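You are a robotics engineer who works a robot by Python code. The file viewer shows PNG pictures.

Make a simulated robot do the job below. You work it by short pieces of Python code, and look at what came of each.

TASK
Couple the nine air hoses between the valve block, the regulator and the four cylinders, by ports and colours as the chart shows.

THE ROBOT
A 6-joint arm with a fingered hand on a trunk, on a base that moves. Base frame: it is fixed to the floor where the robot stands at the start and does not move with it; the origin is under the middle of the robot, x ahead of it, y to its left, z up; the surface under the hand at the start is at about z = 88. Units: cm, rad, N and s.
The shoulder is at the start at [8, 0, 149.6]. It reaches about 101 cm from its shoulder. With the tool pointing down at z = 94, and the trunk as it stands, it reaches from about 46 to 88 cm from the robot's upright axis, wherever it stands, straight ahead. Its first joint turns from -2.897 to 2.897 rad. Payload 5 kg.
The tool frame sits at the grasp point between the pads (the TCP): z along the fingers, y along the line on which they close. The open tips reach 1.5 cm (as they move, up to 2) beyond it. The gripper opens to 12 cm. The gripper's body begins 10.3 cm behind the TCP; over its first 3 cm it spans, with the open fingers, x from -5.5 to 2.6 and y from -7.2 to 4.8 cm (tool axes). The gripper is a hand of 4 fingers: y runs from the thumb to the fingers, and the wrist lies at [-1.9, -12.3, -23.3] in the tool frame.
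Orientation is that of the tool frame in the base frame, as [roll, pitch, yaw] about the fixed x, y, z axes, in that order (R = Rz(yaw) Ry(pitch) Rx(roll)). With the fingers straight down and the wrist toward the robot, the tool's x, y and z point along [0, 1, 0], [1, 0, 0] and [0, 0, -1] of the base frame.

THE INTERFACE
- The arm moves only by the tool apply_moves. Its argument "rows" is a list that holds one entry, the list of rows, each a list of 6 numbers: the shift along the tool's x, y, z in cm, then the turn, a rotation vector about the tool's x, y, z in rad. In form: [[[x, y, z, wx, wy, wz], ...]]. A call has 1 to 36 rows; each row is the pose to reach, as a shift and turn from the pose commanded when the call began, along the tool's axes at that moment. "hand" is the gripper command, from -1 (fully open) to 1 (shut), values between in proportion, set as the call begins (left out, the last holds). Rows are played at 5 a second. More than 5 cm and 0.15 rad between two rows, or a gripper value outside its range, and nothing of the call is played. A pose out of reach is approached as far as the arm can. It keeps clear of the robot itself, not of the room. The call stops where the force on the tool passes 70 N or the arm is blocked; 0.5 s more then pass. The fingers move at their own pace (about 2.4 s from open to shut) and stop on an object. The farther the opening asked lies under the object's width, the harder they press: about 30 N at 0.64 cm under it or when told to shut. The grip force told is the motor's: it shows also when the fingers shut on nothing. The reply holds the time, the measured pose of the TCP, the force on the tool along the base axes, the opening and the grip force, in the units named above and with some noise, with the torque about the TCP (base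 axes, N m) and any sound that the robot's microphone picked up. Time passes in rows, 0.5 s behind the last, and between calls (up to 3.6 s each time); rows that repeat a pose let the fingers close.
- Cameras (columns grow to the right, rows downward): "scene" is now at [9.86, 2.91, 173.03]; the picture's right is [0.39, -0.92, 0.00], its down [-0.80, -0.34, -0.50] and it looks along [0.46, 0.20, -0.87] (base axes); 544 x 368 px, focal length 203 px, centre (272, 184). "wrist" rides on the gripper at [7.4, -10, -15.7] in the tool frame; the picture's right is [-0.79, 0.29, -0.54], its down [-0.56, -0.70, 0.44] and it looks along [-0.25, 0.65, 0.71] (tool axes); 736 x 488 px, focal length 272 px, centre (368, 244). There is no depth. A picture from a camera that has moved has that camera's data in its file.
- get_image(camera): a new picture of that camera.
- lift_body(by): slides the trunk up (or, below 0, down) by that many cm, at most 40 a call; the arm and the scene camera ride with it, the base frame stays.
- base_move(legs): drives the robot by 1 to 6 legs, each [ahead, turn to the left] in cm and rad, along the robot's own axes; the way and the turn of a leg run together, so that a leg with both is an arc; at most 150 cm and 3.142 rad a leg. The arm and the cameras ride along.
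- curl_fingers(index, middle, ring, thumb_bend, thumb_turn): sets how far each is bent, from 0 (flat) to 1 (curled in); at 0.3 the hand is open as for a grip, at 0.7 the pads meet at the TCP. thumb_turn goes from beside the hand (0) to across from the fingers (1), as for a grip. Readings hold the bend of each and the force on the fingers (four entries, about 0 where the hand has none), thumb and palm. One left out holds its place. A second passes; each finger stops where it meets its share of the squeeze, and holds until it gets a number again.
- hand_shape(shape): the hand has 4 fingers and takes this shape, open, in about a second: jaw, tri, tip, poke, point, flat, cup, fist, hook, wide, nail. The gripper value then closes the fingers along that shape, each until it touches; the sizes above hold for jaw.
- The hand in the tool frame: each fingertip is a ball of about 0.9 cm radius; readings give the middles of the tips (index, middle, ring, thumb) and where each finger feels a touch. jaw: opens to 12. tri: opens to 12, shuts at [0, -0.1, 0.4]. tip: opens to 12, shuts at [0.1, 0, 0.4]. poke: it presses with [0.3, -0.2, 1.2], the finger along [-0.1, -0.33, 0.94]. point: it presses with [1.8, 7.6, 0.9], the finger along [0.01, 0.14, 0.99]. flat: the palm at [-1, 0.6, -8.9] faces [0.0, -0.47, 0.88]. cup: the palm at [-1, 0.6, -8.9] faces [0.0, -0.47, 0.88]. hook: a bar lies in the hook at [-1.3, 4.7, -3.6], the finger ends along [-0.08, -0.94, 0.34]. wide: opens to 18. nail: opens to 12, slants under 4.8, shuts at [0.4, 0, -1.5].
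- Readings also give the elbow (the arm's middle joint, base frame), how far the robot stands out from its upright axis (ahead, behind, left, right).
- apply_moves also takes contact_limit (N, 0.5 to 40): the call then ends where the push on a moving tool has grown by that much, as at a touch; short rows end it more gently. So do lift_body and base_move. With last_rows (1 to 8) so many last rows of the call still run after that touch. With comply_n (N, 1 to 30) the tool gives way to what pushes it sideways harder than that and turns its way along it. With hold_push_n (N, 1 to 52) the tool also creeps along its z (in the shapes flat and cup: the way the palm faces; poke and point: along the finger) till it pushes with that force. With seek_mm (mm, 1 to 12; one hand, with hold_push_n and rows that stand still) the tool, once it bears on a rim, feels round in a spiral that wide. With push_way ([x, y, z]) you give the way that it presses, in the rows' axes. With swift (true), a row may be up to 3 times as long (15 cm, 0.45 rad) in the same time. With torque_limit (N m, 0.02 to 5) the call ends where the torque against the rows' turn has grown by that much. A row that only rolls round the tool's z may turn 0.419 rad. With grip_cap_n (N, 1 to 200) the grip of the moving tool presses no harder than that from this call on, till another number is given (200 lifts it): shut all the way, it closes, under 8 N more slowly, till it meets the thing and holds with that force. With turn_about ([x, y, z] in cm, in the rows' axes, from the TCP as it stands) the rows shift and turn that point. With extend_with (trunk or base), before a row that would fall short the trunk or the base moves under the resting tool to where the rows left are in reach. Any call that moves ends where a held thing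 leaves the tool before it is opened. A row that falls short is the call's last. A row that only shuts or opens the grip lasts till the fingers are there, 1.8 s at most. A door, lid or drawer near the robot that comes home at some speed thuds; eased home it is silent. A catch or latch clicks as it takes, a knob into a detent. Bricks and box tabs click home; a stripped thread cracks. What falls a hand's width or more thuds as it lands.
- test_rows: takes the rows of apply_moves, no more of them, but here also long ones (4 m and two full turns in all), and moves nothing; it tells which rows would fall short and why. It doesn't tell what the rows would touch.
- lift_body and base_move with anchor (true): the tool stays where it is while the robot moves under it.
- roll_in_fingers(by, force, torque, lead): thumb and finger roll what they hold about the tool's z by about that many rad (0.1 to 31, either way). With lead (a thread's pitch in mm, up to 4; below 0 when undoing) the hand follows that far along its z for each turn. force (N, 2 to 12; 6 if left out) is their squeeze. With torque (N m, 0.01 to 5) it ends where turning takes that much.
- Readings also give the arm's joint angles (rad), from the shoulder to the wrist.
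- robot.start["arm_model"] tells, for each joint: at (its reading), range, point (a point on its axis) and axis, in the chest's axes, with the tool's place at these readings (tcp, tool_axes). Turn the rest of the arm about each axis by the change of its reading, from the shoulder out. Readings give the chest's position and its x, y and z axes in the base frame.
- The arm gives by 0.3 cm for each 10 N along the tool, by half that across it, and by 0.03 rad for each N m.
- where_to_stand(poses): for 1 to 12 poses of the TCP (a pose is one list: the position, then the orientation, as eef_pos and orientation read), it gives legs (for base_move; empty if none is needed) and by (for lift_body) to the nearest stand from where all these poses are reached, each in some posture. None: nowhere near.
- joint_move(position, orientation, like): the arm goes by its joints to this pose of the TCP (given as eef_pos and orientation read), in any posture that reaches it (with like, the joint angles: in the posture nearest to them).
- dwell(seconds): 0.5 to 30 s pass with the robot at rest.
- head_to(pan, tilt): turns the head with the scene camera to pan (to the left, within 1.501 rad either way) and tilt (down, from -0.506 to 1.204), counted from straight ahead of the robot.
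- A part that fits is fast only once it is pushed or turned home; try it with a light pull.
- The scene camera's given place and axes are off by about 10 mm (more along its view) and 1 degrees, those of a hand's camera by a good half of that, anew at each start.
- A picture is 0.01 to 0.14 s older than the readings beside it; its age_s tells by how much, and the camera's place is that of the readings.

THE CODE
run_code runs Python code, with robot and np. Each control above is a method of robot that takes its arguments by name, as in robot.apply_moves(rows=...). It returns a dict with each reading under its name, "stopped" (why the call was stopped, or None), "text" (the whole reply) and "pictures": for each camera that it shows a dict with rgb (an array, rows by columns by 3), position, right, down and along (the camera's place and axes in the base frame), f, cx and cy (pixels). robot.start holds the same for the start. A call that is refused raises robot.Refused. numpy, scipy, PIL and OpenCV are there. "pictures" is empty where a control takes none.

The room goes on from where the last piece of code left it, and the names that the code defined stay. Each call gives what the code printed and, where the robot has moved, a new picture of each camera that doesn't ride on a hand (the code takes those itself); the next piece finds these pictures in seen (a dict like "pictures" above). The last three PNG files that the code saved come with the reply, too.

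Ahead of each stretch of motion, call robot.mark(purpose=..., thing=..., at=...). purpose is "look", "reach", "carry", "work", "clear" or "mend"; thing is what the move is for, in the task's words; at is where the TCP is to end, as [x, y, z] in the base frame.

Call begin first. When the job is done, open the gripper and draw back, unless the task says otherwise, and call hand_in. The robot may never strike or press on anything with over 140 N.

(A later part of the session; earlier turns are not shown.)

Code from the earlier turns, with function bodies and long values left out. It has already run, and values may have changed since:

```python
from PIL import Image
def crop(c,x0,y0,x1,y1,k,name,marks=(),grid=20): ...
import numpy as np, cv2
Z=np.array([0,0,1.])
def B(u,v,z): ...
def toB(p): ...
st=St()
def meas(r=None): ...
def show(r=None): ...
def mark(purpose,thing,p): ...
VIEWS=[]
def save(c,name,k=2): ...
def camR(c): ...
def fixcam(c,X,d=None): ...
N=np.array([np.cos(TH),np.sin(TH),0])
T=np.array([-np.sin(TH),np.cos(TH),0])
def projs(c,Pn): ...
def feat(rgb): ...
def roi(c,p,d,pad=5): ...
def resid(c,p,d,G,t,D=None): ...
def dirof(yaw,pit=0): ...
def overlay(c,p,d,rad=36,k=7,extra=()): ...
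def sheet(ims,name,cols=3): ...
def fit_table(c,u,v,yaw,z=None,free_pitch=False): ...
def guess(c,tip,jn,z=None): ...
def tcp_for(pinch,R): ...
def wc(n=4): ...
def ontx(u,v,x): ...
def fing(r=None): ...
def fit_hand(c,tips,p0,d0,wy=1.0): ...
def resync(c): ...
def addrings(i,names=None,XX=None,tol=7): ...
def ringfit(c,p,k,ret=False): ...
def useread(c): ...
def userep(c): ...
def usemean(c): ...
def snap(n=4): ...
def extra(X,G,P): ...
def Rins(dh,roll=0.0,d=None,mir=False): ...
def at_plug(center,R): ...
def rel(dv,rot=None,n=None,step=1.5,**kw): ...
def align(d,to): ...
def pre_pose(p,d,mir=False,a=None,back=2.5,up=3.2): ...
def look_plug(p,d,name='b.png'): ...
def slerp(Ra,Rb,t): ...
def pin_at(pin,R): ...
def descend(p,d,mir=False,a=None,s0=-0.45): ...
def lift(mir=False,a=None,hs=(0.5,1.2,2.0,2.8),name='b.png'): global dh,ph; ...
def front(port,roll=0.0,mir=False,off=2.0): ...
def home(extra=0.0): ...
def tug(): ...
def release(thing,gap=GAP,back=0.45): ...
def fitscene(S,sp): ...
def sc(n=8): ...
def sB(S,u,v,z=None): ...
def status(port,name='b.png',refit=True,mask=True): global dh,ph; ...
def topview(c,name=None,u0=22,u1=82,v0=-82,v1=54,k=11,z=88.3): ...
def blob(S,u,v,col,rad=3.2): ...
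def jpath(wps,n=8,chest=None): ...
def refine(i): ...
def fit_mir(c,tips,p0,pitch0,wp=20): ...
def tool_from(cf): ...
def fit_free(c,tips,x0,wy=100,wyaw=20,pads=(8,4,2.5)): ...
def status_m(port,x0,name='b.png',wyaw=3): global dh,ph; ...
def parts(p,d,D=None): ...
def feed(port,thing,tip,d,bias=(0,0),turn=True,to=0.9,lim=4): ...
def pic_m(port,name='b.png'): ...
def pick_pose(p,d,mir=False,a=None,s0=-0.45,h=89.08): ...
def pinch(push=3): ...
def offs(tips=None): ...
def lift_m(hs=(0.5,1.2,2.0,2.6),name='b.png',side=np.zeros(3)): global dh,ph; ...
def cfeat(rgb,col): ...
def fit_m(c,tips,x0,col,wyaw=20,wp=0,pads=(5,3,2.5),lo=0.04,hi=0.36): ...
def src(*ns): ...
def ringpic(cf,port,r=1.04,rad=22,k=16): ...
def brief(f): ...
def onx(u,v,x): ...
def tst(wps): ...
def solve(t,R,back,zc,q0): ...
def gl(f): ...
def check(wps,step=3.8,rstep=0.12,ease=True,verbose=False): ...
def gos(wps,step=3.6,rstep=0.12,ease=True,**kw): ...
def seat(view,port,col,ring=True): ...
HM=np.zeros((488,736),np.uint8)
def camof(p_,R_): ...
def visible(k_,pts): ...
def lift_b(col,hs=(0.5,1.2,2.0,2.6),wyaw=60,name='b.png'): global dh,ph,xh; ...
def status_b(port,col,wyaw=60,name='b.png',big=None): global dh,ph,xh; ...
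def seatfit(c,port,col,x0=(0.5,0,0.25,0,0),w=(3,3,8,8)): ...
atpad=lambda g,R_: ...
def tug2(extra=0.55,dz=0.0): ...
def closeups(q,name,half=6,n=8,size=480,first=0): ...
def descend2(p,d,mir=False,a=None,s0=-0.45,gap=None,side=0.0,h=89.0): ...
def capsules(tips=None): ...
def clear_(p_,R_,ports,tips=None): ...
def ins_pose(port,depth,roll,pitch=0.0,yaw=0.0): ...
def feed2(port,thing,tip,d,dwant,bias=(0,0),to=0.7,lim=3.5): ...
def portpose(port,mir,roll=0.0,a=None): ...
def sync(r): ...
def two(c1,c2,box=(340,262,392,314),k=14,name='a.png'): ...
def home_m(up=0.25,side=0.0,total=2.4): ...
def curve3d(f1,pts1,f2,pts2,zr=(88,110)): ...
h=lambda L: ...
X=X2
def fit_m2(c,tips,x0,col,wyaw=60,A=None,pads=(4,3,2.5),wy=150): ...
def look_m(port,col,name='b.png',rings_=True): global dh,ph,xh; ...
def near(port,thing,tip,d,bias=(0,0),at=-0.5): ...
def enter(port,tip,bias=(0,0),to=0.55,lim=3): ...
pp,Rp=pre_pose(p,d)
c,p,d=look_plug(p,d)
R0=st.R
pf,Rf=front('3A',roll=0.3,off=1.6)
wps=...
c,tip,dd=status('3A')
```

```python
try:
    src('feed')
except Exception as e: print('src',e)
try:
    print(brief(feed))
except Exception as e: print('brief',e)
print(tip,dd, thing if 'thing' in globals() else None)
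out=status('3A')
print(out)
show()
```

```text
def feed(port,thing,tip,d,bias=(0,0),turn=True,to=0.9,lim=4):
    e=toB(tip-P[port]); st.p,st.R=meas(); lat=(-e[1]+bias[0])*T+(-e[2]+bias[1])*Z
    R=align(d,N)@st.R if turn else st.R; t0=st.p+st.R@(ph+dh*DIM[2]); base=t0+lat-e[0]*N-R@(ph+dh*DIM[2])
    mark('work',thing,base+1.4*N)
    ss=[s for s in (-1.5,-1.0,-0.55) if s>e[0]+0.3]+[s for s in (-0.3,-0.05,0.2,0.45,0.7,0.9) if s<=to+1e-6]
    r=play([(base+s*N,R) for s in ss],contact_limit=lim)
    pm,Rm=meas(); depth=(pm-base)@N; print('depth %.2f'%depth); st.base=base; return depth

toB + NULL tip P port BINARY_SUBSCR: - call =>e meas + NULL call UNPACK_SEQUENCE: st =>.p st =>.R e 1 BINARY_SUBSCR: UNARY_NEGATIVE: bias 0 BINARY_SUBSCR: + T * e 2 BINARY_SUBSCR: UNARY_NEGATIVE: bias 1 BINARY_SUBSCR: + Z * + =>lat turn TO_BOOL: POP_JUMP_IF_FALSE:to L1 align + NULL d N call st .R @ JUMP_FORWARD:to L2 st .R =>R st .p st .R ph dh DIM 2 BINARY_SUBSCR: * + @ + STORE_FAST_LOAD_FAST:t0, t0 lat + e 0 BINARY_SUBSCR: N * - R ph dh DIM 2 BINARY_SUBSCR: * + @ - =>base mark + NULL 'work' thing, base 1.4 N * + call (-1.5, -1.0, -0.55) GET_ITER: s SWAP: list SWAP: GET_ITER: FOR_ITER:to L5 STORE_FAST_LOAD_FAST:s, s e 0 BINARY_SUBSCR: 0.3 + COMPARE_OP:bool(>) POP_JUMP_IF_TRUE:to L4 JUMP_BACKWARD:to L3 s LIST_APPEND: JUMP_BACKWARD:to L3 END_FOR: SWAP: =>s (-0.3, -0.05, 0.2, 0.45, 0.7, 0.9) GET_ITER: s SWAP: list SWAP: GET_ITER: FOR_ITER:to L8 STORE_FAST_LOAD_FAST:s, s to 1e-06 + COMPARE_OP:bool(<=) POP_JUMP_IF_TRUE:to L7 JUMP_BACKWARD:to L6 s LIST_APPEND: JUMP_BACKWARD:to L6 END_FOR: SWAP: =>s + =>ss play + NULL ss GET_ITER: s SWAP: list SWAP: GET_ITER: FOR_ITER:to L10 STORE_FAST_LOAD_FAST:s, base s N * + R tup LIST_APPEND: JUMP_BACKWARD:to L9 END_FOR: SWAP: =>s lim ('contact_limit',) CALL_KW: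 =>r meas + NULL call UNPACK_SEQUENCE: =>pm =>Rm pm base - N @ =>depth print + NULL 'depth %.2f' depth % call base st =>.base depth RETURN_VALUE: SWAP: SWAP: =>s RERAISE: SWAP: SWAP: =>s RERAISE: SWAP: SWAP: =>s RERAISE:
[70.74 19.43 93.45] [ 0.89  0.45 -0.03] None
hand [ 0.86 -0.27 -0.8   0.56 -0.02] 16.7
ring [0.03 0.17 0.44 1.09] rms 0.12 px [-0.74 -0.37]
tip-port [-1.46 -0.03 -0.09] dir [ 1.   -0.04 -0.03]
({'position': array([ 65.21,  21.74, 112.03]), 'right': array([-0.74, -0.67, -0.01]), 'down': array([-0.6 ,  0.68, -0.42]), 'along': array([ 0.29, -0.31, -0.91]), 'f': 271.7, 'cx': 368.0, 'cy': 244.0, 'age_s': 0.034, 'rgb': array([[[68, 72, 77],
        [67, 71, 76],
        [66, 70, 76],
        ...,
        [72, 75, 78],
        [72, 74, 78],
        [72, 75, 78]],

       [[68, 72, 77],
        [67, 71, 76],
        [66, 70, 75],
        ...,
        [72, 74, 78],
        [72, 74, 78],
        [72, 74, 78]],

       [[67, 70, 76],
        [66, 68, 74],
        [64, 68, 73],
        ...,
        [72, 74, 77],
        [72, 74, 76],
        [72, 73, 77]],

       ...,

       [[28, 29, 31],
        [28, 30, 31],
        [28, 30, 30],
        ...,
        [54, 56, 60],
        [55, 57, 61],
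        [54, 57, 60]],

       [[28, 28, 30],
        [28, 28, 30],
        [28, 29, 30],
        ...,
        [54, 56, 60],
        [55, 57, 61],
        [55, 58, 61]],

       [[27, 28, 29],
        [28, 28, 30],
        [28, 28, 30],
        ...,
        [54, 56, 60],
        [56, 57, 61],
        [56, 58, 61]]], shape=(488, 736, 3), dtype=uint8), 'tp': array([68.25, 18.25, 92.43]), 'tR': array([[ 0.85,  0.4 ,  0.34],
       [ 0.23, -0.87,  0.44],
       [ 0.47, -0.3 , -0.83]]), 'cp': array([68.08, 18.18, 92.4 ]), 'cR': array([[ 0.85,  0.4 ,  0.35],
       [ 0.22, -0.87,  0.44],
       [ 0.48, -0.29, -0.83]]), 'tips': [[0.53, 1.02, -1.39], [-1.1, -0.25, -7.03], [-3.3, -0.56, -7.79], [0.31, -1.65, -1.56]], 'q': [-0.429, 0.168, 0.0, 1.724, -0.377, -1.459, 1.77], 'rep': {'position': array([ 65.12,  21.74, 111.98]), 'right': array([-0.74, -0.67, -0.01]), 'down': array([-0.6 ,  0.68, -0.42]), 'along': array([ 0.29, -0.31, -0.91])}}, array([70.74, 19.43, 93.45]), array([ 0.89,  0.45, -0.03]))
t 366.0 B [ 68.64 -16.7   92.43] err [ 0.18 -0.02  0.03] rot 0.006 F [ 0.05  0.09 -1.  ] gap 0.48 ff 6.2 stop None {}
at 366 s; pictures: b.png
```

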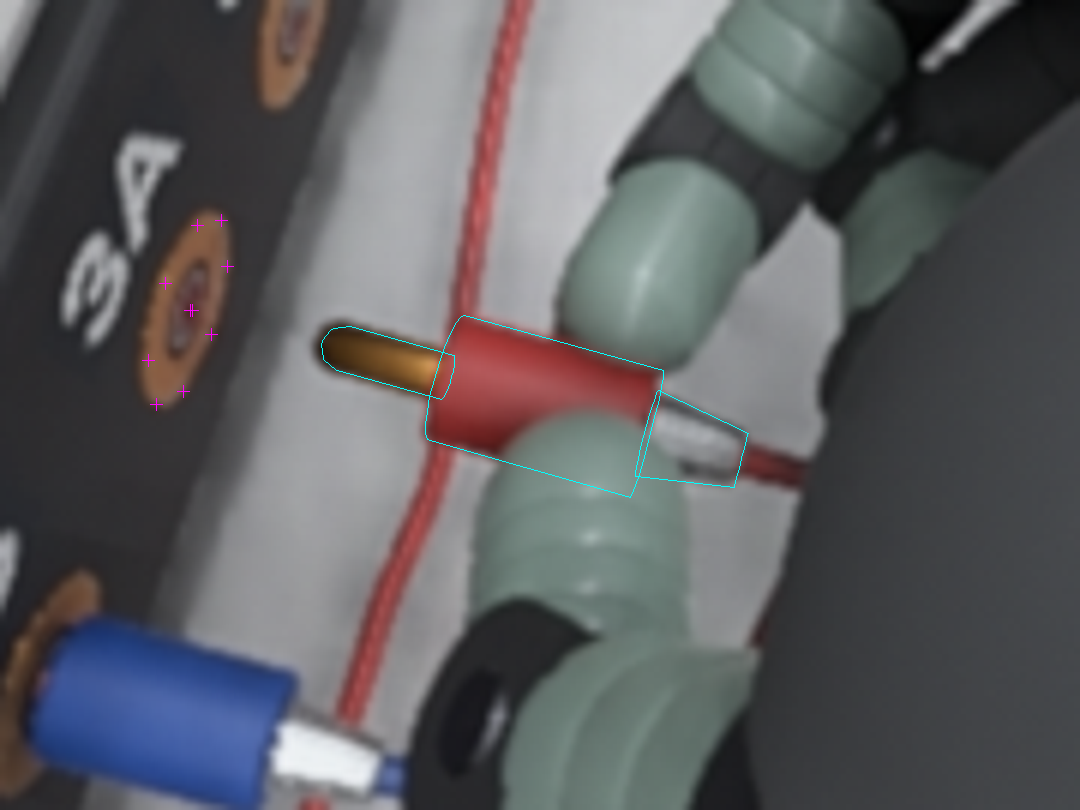

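```python
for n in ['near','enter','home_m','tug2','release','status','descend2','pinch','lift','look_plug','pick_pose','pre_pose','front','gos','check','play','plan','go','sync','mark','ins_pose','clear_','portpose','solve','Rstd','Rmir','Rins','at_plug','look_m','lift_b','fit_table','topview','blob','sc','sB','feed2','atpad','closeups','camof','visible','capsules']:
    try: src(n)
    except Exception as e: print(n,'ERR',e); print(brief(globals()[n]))
```

```text
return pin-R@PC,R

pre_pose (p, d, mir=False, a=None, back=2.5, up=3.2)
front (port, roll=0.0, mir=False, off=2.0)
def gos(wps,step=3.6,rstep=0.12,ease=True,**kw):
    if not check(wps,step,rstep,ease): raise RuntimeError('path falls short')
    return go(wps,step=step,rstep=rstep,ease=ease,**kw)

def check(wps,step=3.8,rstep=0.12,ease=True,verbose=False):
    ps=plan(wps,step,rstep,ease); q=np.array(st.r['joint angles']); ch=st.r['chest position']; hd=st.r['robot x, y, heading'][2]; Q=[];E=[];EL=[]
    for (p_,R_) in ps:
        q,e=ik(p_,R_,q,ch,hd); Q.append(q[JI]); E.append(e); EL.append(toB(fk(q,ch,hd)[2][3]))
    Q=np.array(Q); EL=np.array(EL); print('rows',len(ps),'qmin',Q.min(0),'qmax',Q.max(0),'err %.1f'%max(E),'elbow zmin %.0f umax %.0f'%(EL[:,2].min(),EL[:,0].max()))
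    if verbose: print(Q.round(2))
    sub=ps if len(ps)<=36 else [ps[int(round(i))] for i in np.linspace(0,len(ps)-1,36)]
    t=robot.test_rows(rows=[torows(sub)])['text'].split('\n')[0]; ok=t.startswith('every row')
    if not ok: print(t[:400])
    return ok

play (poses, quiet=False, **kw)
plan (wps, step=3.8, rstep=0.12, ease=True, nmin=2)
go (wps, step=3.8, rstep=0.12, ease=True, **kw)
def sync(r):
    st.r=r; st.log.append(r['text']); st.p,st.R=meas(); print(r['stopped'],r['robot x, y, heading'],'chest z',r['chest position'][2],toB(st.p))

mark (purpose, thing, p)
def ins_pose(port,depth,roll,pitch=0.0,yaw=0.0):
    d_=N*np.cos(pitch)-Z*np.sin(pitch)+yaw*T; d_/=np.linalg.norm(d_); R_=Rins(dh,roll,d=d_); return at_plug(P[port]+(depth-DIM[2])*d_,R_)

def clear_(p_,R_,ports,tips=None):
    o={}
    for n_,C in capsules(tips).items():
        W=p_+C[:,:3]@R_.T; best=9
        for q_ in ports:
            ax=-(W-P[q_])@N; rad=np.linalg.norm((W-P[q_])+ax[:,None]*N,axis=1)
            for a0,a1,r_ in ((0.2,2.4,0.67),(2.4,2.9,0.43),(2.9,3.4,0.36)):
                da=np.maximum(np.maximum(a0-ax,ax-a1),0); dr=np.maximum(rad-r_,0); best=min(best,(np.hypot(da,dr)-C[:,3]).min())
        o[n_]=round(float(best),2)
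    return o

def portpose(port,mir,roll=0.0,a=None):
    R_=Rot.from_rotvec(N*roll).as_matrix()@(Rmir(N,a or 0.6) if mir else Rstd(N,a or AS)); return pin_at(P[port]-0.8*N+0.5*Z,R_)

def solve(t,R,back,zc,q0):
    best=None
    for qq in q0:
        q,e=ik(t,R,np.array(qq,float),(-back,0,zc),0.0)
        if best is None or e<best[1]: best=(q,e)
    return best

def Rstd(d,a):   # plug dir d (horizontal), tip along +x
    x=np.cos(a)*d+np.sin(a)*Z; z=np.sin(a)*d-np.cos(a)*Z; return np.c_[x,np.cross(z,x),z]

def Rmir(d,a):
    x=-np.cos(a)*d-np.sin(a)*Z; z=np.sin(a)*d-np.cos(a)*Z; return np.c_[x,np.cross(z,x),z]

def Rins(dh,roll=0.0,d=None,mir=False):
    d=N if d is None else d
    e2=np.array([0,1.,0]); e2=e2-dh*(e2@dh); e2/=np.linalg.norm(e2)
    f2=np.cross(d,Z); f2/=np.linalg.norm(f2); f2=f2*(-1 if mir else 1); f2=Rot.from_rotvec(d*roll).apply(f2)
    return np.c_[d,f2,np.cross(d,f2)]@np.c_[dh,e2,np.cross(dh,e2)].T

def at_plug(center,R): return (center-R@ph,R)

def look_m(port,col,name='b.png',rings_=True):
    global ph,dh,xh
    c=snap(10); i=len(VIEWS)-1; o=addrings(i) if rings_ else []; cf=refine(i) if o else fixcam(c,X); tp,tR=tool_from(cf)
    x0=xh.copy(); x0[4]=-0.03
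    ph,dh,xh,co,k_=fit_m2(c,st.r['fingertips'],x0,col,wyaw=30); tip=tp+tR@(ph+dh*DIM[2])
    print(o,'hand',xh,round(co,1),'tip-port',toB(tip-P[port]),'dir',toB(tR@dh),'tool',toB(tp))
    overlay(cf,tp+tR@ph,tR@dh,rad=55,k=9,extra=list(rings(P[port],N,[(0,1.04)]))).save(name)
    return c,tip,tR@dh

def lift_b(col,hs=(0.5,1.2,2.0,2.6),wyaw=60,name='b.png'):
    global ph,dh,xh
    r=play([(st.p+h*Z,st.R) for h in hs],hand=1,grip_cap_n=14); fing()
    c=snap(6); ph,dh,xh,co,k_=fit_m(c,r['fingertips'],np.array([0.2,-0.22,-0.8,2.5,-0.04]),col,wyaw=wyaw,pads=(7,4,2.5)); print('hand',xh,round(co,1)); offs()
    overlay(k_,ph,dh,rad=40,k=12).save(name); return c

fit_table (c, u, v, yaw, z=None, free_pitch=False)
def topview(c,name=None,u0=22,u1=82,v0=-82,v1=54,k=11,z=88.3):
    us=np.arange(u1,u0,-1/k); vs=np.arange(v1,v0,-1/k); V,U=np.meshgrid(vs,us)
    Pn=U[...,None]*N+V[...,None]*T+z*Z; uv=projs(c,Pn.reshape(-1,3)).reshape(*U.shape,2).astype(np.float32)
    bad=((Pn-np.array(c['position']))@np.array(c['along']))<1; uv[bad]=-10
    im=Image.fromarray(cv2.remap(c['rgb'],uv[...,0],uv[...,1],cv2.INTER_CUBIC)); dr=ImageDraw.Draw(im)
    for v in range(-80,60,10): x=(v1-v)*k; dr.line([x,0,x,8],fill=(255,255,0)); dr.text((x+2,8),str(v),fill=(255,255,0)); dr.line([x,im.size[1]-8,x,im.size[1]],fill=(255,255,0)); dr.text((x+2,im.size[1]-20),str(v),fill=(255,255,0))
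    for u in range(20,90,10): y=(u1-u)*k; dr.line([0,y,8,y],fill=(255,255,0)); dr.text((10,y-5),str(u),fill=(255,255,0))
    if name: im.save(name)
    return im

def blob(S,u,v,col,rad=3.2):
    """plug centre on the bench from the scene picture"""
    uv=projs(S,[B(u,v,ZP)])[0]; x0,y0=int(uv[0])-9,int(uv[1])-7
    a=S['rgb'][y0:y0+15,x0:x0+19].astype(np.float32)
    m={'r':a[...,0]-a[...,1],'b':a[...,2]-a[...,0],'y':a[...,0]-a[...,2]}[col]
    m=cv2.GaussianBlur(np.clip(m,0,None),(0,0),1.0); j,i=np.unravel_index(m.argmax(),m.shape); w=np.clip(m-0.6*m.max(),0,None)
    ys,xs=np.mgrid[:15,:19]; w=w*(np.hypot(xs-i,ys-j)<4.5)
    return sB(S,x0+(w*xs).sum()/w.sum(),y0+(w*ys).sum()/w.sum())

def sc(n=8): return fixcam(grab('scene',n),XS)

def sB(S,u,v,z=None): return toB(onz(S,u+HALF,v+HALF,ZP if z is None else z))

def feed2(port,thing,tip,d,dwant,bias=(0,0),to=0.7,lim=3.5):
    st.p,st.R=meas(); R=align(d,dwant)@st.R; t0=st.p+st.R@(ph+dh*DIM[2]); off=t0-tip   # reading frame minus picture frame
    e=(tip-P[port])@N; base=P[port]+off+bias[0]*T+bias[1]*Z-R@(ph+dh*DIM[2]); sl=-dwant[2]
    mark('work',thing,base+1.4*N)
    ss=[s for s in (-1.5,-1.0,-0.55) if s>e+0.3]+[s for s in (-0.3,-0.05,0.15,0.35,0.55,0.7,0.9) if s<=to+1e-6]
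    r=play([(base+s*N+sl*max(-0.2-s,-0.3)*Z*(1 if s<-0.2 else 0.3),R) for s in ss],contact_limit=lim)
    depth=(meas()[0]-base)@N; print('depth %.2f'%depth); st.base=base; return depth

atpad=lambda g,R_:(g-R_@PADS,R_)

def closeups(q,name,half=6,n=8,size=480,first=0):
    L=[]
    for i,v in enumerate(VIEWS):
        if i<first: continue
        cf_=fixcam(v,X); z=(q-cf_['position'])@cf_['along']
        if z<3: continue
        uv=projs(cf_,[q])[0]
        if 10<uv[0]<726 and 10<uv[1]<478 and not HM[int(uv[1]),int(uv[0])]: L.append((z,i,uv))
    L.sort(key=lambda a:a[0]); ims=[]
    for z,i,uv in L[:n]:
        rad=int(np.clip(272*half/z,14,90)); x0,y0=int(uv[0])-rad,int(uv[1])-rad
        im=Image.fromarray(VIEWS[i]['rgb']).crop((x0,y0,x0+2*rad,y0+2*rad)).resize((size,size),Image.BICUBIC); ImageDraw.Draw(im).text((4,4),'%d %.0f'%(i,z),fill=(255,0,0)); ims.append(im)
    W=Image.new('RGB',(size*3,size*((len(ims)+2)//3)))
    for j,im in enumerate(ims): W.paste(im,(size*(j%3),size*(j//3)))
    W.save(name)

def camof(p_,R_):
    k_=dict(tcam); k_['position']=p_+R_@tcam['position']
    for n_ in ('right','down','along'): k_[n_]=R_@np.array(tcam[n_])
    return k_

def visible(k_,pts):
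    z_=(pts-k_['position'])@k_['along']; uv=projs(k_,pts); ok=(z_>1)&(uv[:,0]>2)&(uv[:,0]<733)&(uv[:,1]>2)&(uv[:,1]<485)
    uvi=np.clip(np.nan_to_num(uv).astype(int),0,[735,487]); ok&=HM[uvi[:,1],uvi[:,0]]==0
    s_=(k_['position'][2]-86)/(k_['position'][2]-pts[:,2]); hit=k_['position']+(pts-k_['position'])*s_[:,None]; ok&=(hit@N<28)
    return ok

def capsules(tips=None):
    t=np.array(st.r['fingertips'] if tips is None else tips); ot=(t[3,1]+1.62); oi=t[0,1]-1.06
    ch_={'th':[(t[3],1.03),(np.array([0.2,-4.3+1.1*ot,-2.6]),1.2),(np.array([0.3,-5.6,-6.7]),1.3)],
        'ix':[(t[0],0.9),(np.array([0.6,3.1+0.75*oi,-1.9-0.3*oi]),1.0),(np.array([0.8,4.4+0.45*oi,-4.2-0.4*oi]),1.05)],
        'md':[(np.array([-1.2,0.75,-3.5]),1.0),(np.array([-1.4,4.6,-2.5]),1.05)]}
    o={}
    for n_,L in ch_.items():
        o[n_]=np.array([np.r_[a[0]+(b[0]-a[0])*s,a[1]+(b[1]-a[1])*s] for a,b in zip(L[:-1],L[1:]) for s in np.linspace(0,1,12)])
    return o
at 366 s; pictures: none, as the robot has not moved
```

```python
thing='red hose, plug into port 3A'
c,tip,dd=out
dep=feed('3A',thing,tip,dd,(-0.01,0.03),to=0.7,lim=3.5)
c,tip,dd=status('3A')
```

```text
t 367.9 B [ 70.54 -16.94  92.59] err [-0.29 -0.15  0.13] rot 0.007 F [-2.2  -0.28 -0.8 ] gap 0.54 ff 10.8 stop None {}
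depth 0.41
hand [ 0.73 -0.23 -0.72  0.59 -0.01] 15.4
ring [-0.15 -0.24  0.42  1.14] rms 0.20 px [ 1.37 -1.11]
tip-port [ 0.3  -0.14 -0.11] dir [ 1.   -0.01 -0.03]
at 368 s; pictures: scene, b.png
```

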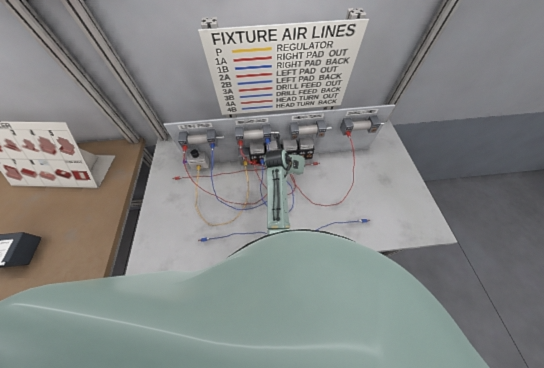

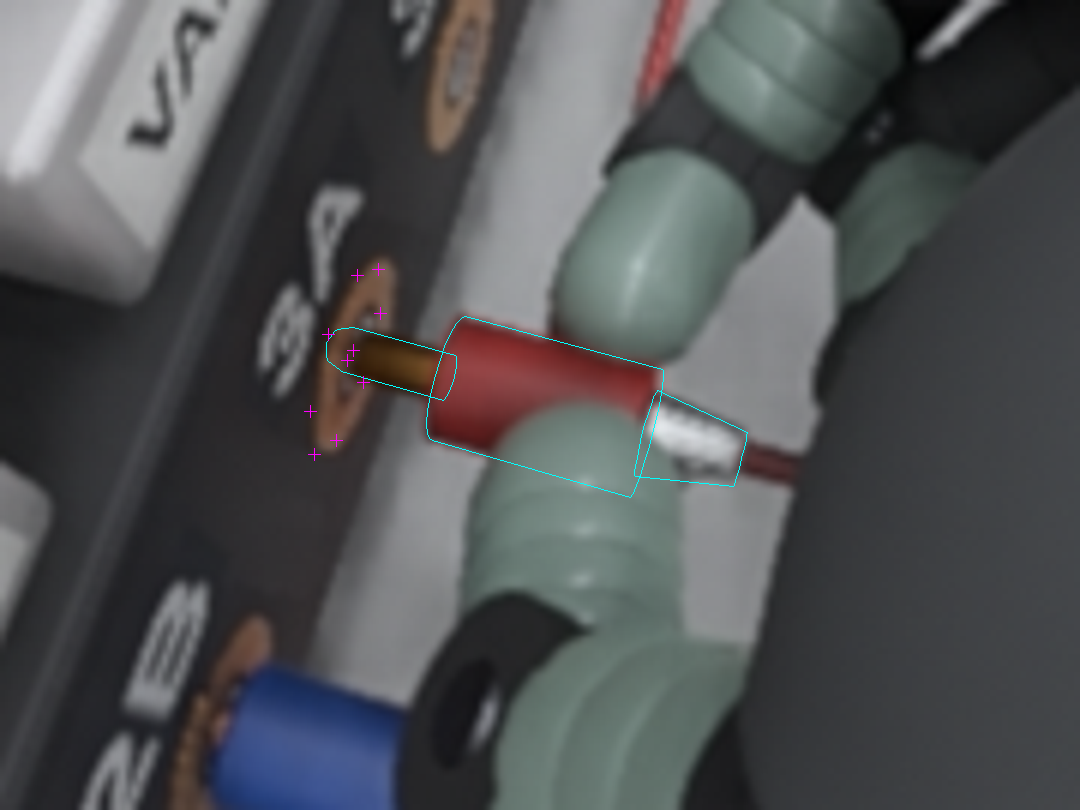

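```python
fing(); print(st.r['text'][:1500]); print(clear_(*meas(),['2B']))
crop(c,300,215,420,335,8,'a.png')
```

```text
['bend: [0.75, 1.0, 1.0, 0.48, 1.0]', 'finger forces: [7.2, 0.0, 0.0, 0.0, 6.0, 0.0]', 'fingertips: [[0.49, 1.07, -1.38], [-1.16, -0.16, -6.99], [-3.3, -0.56, -7.79], [0.36, -1.63, -1.61]]', 'touch: [[0.38, 0.39, -1.02], -, -, [0.19, -0.81, -1.41]]']
t: 367.9
eef_pos: [70.03, 18.95, 92.59]
orientation: [-2.791, -0.527, 0.291]
wrist_force: [-1.8, -1.3, -0.8]
moment: [0.0, -0.02, -0.04]
finger_gap: 0.54
finger_force: 10.8
shape: nail
bend: [0.75, 1.0, 1.0, 0.48, 1.0]
finger forces: [7.2, 0.0, 0.0, 0.0, 6.0, 0.0]
fingertips: [[0.49, 1.07, -1.38], [-1.16, -0.16, -6.99], [-3.3, -0.56, -7.79], [0.36, -1.63, -1.61]]
touch: [[0.38, 0.39, -1.02], -, -, [0.19, -0.81, -1.41]]
joint angles: [-0.421, 0.192, 0.0, 1.682, -0.361, -1.396, 1.751]
elbow: [24.07, 4.45, 107.78]
joints allow a turn about the tool's z of: [1.571, -1.222]
trunk travel left (down, up): [-74.9, 9.1]
robot x, y, heading: [5.55, 0.0, 0.0]
stands out: [67.1, 29.6, 33.8, 33.8]
chest position: [5.54, -0.03, 147.03]
chest axes: [[1.0, -0.004, 0.0001], [0.004, 1.0, 0.0001], [-0.0001, -0.0001, 1.0]]
head pan, tilt: [0.403, 1.047]
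{'th': 0.81, 'ix': 3.89, 'md': 4.41}
at 368 s; pictures: a.png
```

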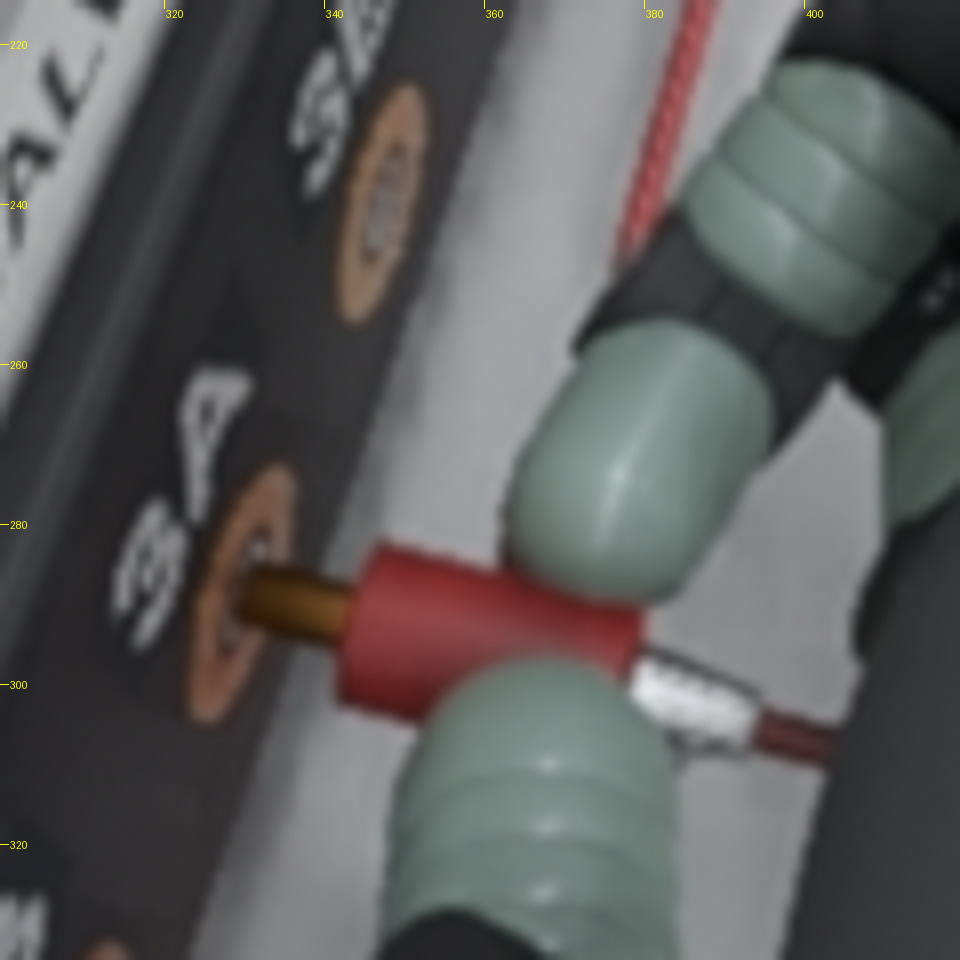

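```python
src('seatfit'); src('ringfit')
import re
for i,t in enumerate(st.log[-60:]):
    g=lambda k:(re.search(k+r': (.*)',t) or [0,'-'])[1]
    try:
        p=np.array(eval(g('eef_pos'))); F=np.array(eval(g('wrist_force')))
        print(g('t') if 0 else re.search(r'\bt: (.*)',t)[1],toB(p).round(2),toB(F).round(1),g('finger_gap'),g('finger_force'),t.split('\n')[0][:60] if not t.startswith('t:') else '')
    except Exception as e: pass
```

```text
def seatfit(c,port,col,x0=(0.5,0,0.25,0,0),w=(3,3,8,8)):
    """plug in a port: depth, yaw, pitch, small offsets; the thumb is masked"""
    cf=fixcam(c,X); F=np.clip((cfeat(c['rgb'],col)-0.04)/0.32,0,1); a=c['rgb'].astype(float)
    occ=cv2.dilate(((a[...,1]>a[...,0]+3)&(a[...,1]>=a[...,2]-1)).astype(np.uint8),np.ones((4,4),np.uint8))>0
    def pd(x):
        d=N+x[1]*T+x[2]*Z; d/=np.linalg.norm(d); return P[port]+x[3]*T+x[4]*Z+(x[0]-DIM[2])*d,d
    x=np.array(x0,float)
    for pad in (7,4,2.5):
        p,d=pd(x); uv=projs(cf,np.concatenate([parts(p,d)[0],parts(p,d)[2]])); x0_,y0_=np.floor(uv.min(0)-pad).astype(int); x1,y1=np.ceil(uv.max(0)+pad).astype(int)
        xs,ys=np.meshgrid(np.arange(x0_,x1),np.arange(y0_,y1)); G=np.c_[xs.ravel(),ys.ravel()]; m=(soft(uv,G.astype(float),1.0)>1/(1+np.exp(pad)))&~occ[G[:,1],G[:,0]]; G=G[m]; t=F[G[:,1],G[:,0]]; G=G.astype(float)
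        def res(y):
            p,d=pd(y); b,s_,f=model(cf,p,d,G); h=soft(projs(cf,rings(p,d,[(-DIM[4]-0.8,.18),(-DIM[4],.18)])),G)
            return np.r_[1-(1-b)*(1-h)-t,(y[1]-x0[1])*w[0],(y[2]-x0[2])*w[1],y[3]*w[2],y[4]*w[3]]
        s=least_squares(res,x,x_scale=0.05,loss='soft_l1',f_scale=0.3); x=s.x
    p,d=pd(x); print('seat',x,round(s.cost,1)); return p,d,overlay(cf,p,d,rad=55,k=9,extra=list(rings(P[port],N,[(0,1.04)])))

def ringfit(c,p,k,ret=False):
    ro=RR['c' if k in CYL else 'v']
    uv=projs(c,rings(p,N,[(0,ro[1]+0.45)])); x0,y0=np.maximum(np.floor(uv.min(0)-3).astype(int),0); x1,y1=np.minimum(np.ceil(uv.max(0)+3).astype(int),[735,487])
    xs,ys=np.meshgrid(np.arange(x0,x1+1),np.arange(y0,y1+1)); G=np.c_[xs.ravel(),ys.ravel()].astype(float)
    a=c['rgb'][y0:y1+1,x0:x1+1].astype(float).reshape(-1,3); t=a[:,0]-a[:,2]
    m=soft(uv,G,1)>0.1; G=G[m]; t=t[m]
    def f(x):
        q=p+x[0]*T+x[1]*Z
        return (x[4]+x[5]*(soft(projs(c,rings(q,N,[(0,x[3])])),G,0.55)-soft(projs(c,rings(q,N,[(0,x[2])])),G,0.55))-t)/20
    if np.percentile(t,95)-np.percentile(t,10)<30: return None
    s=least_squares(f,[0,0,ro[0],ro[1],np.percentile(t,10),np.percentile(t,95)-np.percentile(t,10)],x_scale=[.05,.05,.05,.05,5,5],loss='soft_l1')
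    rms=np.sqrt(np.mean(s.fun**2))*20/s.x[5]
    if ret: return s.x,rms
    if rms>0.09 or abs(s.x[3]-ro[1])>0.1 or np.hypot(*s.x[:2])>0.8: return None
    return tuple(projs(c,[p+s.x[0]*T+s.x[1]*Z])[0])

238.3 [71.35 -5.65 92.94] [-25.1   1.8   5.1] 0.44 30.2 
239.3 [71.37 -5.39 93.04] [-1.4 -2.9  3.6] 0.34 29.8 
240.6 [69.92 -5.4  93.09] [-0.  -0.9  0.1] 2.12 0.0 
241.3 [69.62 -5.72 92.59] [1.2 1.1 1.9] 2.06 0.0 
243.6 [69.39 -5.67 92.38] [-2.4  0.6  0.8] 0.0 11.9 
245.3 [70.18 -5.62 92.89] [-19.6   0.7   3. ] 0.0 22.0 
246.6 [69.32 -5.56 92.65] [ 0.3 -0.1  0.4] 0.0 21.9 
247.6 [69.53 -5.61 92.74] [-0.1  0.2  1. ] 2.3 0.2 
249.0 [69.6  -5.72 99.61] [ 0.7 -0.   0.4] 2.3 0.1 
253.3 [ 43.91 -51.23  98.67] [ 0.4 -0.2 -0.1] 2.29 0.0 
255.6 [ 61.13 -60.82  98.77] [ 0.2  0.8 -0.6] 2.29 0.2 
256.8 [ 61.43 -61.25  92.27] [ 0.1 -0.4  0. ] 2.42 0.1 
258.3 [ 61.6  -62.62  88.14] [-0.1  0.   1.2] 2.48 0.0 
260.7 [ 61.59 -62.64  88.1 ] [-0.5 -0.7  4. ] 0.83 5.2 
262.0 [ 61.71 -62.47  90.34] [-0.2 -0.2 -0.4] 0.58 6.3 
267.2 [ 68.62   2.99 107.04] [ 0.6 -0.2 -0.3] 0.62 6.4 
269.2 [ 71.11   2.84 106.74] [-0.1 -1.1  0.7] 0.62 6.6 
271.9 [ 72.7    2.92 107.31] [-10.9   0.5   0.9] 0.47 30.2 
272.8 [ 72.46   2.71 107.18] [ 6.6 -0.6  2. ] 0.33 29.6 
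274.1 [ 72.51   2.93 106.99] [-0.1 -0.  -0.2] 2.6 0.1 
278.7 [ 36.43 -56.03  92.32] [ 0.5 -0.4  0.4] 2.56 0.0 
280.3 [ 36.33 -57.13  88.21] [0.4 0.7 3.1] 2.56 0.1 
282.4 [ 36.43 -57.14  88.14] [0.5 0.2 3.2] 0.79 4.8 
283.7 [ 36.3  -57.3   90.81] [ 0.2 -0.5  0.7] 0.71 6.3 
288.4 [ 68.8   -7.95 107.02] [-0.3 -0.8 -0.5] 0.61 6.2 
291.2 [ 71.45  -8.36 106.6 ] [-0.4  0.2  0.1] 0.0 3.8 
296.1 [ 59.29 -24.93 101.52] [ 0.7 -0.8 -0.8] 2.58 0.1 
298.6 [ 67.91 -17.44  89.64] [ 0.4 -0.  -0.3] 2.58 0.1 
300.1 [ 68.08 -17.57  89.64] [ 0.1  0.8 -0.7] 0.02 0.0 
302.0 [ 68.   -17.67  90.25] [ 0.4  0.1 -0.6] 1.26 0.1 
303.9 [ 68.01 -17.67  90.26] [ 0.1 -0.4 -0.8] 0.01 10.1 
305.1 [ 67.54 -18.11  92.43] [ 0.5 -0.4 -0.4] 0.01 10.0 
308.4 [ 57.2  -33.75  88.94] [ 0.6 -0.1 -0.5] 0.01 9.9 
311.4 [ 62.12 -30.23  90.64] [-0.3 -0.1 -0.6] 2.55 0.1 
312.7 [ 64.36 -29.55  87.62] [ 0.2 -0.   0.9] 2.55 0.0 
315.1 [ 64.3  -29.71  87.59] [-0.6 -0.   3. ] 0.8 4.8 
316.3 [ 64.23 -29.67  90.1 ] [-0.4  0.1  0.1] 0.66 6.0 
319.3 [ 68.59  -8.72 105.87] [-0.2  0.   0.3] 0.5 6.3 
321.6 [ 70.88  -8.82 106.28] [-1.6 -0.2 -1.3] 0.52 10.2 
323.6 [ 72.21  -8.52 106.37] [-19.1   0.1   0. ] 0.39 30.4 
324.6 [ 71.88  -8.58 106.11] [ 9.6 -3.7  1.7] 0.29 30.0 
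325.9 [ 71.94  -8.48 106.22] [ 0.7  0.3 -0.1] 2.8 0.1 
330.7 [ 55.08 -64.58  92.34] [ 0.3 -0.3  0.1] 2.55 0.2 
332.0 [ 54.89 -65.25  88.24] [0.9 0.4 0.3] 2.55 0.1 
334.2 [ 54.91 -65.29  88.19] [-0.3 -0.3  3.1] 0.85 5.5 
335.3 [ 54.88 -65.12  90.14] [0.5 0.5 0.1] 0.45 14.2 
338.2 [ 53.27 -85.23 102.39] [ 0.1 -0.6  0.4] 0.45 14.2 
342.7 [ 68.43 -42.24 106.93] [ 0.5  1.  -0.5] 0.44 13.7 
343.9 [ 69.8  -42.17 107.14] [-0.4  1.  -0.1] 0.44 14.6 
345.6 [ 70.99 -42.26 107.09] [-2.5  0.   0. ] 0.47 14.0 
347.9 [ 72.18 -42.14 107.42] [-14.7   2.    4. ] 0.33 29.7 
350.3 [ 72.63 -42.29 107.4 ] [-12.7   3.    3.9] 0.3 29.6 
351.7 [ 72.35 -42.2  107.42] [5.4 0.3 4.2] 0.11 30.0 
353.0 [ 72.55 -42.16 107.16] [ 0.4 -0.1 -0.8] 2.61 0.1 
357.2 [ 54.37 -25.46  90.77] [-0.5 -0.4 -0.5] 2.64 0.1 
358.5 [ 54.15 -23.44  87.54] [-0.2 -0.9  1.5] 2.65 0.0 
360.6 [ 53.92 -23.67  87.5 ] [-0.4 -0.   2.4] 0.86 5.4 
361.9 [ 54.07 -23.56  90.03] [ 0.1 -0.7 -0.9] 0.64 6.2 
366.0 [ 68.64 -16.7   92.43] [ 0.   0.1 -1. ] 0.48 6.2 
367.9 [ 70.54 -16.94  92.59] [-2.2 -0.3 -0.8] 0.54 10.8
at 368 s; pictures: none, as the robot has not moved
```

```python
p_,d_,im=seatfit(c,'3A','r',x0=(0.3,0,0,0,0))
r=home_m(0,0,total=2.45)
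print(r.get('sound'), r['text'][:200])
c,tip,dd=status('3A')
```

```text
seat [ 0.21 -0.01 -0.14 -0.06  0.01] 11.6
t 369.8 B [ 71.71 -16.84  92.51] err [-0.87  0.1  -0.08] rot 0.005 F [-17.91   2.26   0.  ] gap 0.49 ff 30.2 stop None {'heard': 'snap'}
['bend: [0.74, 1.0, 1.0, 0.48, 1.0]', 'finger forces: [28.8, 0.0, 0.0, 0.0, 29.5, 0.0]', 'fingertips: [[0.49, 1.07, -1.38], [-1.16, -0.16, -6.99], [-3.3, -0.56, -7.79], [0.08, -1.54, -1.7]]', 'touch: [[0.37, 0.48, -0.77], -, -, [0.36, -0.76, -1.07]]', 'heard: snap']
depth 1.58
None t: 369.8
eef_pos: [71.01, 19.6, 92.51]
orientation: [-2.791, -0.523, 0.288]
wrist_force: [-16.8, -6.6, 0.0]
moment: [0.06, -0.11, -0.09]
finger_gap: 0.49
finger_force: 30.2
shape: nail
bend: [0.74, 1.
hand [ 0.45 -0.18 -1.    0.79  0.09] 19.8
ring [-0.23 -0.9   0.    1.15] rms 0.21 px [2.39 0.31]
tip-port [ 1.05 -0.21 -0.63] dir [ 0.97 -0.05 -0.25]
at 370 s; pictures: scene, b.png
```

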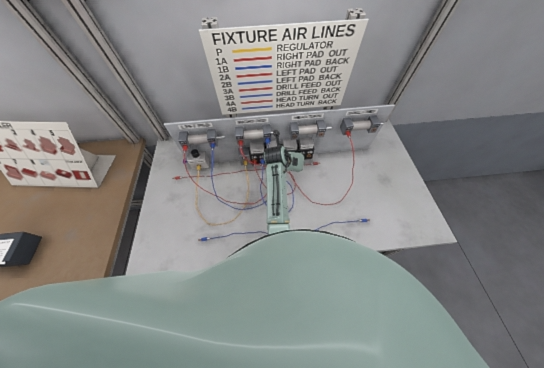

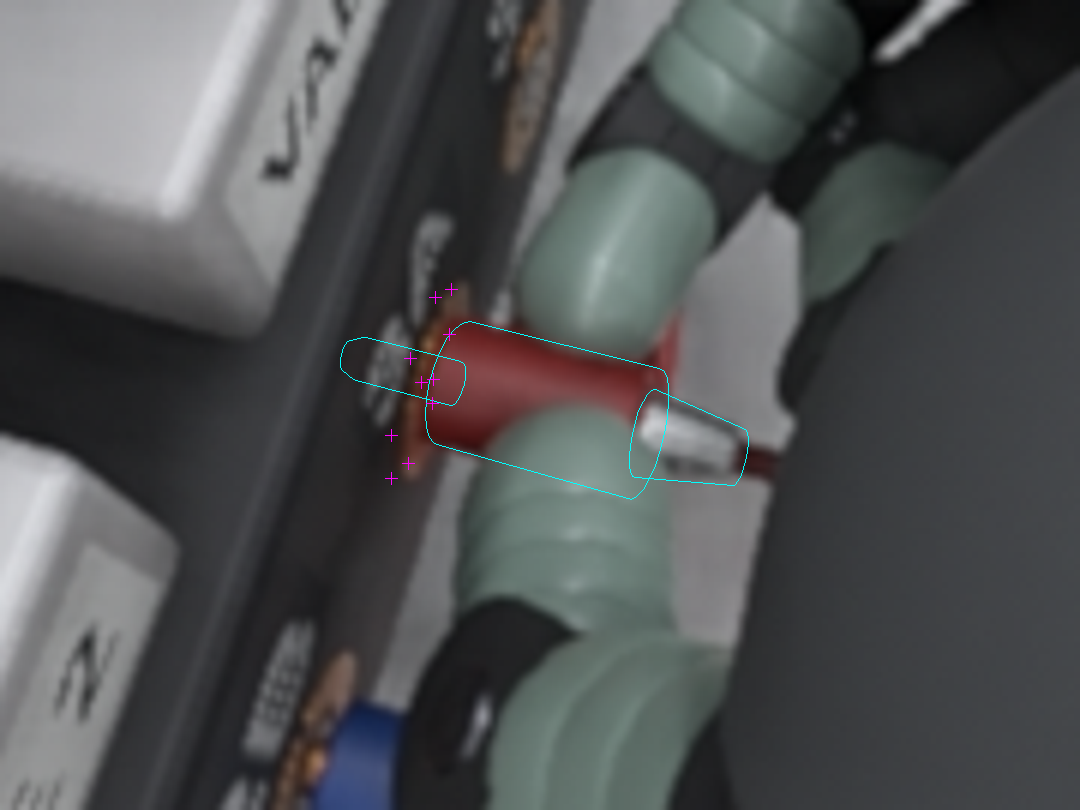

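```python
mark('work','red hose at port 3A, light pull',st.p-1.4*N)
r=tug2(extra=0.42); fing()
c=snap(4); crop(c,300,230,420,340,7,'a.png')
print(brief(release))
```

```text
t 371.0 B [ 71.69 -16.75  92.57] err [ 0.57  0.2  -0.02] rot 0.003 F [ 7.97 -1.05 -3.5 ] gap 0.34 ff 30.4 stop None {}
['bend: [0.74, 1.0, 1.0, 0.48, 1.0]', 'finger forces: [27.6, 0.0, 0.1, 0.0, 26.2, 0.0]', 'fingertips: [[0.5, 1.06, -1.27], [-1.16, -0.16, -6.99], [-3.3, -0.56, -7.79], [0.25, -1.48, -1.68]]', 'touch: [[0.6, 0.49, -0.84], -, -, [0.43, -0.78, -0.97]]']
st .p back N * + =>p mark + NULL 'clear' thing meas + NULL call 0 BINARY_SUBSCR: 2 N * - 3 Z * + call play + NULL p st .R tup list 4 * hv + NULL gap call True ('hand', 'quiet') CALL_KW: =>r print + NULL 'gap' r 'finger_gap' BINARY_SUBSCR: call meas + NULL call UNPACK_SEQUENCE: st =>.p st =>.R r RETURN_VALUE:
at 371 s; pictures: scene, a.png
```

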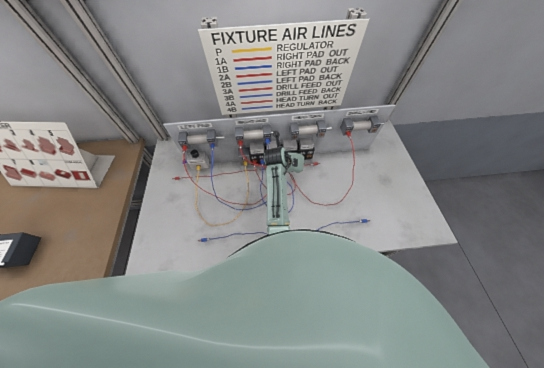

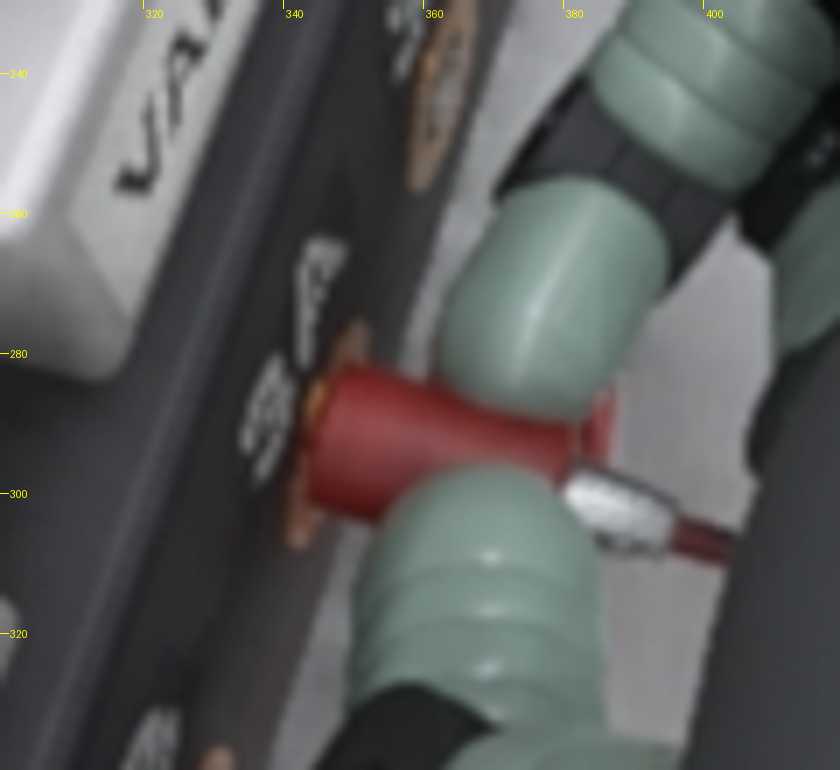

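```python
release('red hose at port 3A',gap=2.0,back=0.55); show(); fing()
print(robot.start['pictures'].keys())
for k,c_ in robot.start['pictures'].items():
    Image.fromarray(c_['rgb']).resize((c_['rgb'].shape[1]*2,c_['rgb'].shape[0]*2),Image.BICUBIC).save('s_%s.png'%k)
```

```text
gap 2.25
t 372.3 B [ 71.71 -16.72  92.54] err [0. 0. 0.] rot 0.000 F [-0.27 -0.08 -0.9 ] gap 2.25 ff 0.0 stop None {}
['bend: [0.72, 0.96, 0.98, 0.48, 1.0]', 'finger forces: [0.0, 0.0, 0.0, 0.1, 0.0, 0.0]', 'fingertips: [[0.42, 1.97, -1.46], [-1.05, -0.35, -6.16], [-3.26, -0.52, -7.19], [0.33, -2.23, -1.59]]']
dict_keys(['scene', 'wrist'])
at 372 s; pictures: scene, s_scene.png, s_wrist.png
```

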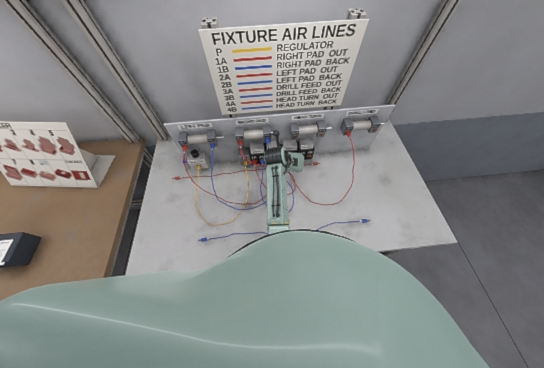

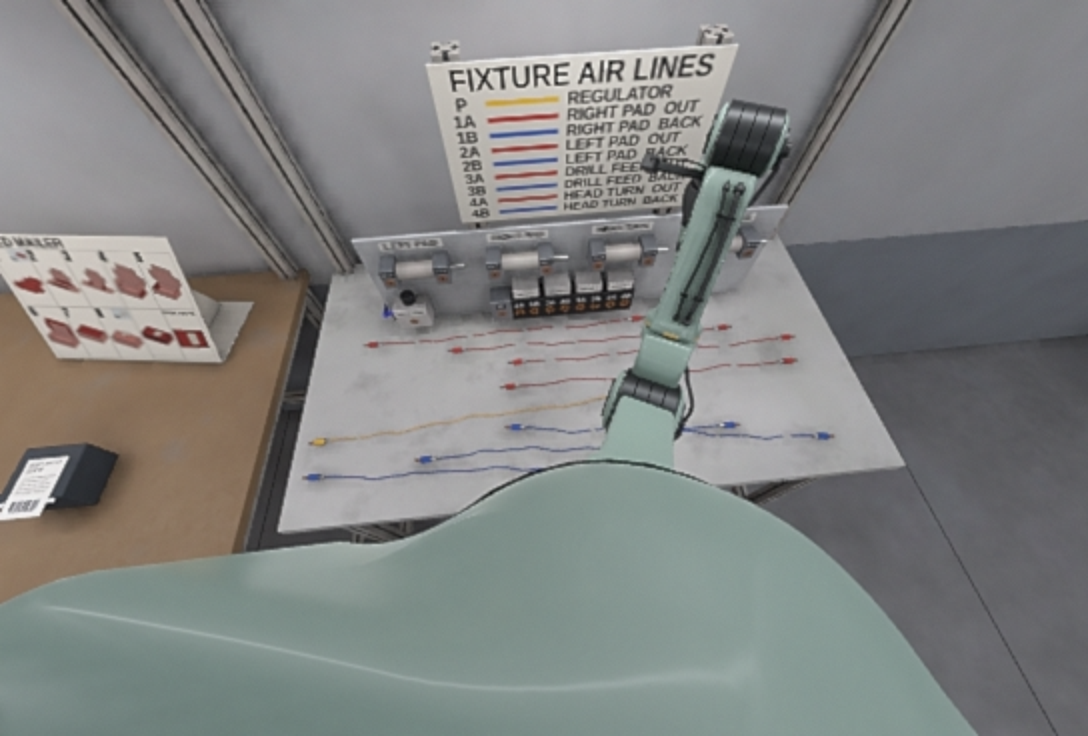

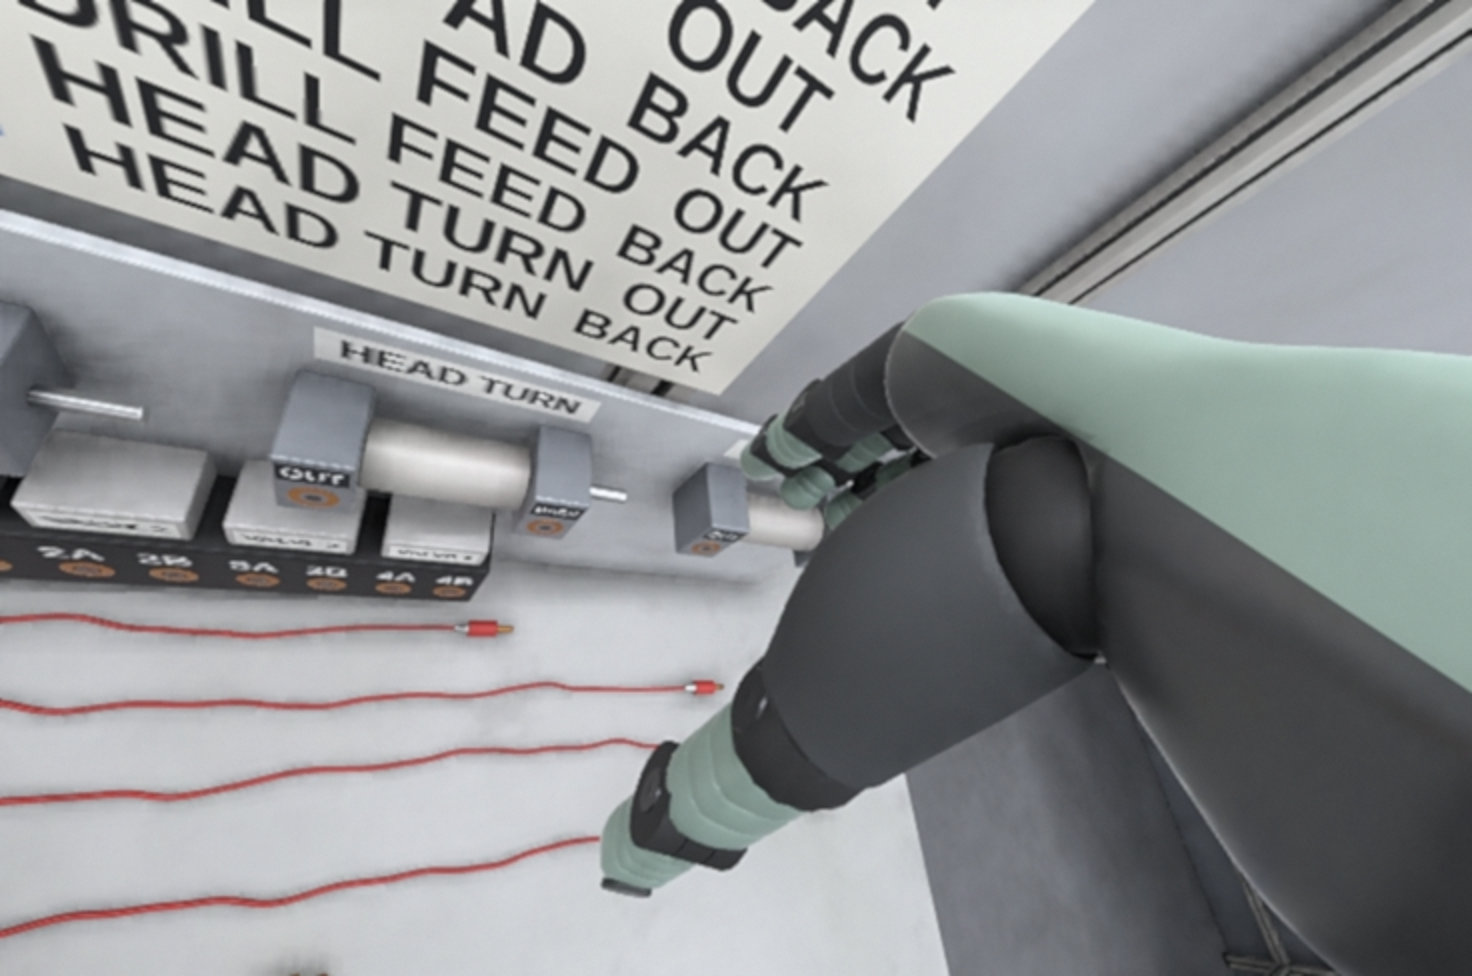

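```python
print(len(VIEWS))
closeups(B(76,27,95),'a.png',half=7,n=6)
# best-resolution mosaic of the bench from all wrist views
def mosaic(u0,u1,v0,v1,z,k,name,first=0,last=None,ok=None):
    us=np.arange(u1,u0,-1/k); vs=np.arange(v1,v0,-1/k); V,U=np.meshgrid(vs,us)
    Pn=(U[...,None]*N+V[...,None]*T+z*Z).reshape(-1,3); best=np.full(len(Pn),1e9); img=np.zeros((len(Pn),3),np.uint8); who=np.full(len(Pn),-1)
    for i,v in enumerate(VIEWS[first:last],first):
        k_=fixcam(v,X); z_=(Pn-k_['position'])@k_['along']; uv=projs(k_,Pn); g=(z_>1)&(uv[:,0]>2)&(uv[:,0]<733)&(uv[:,1]>2)&(uv[:,1]<485)
        uvi=np.clip(np.nan_to_num(uv).astype(int),0,[735,487]); g&=HM[uvi[:,1],uvi[:,0]]==0
        if ok: g&=ok(k_,Pn)
        dist=np.linalg.norm(Pn-k_['position'],axis=1); sc_=dist**2/np.abs(k_['position'][2]-z)**0.5/np.sqrt(dist)
        g&=sc_<best; best[g]=sc_[g]; who[g]=i; img[g]=v['rgb'][uvi[g,1],uvi[g,0]]
    Image.fromarray(img.reshape(*U.shape,3)).save(name); return who.reshape(U.shape)
w=mosaic(20,100,-85,55,88.2,9,'b.png')
```

```text
136
at 372 s; pictures: a.png, b.png
```

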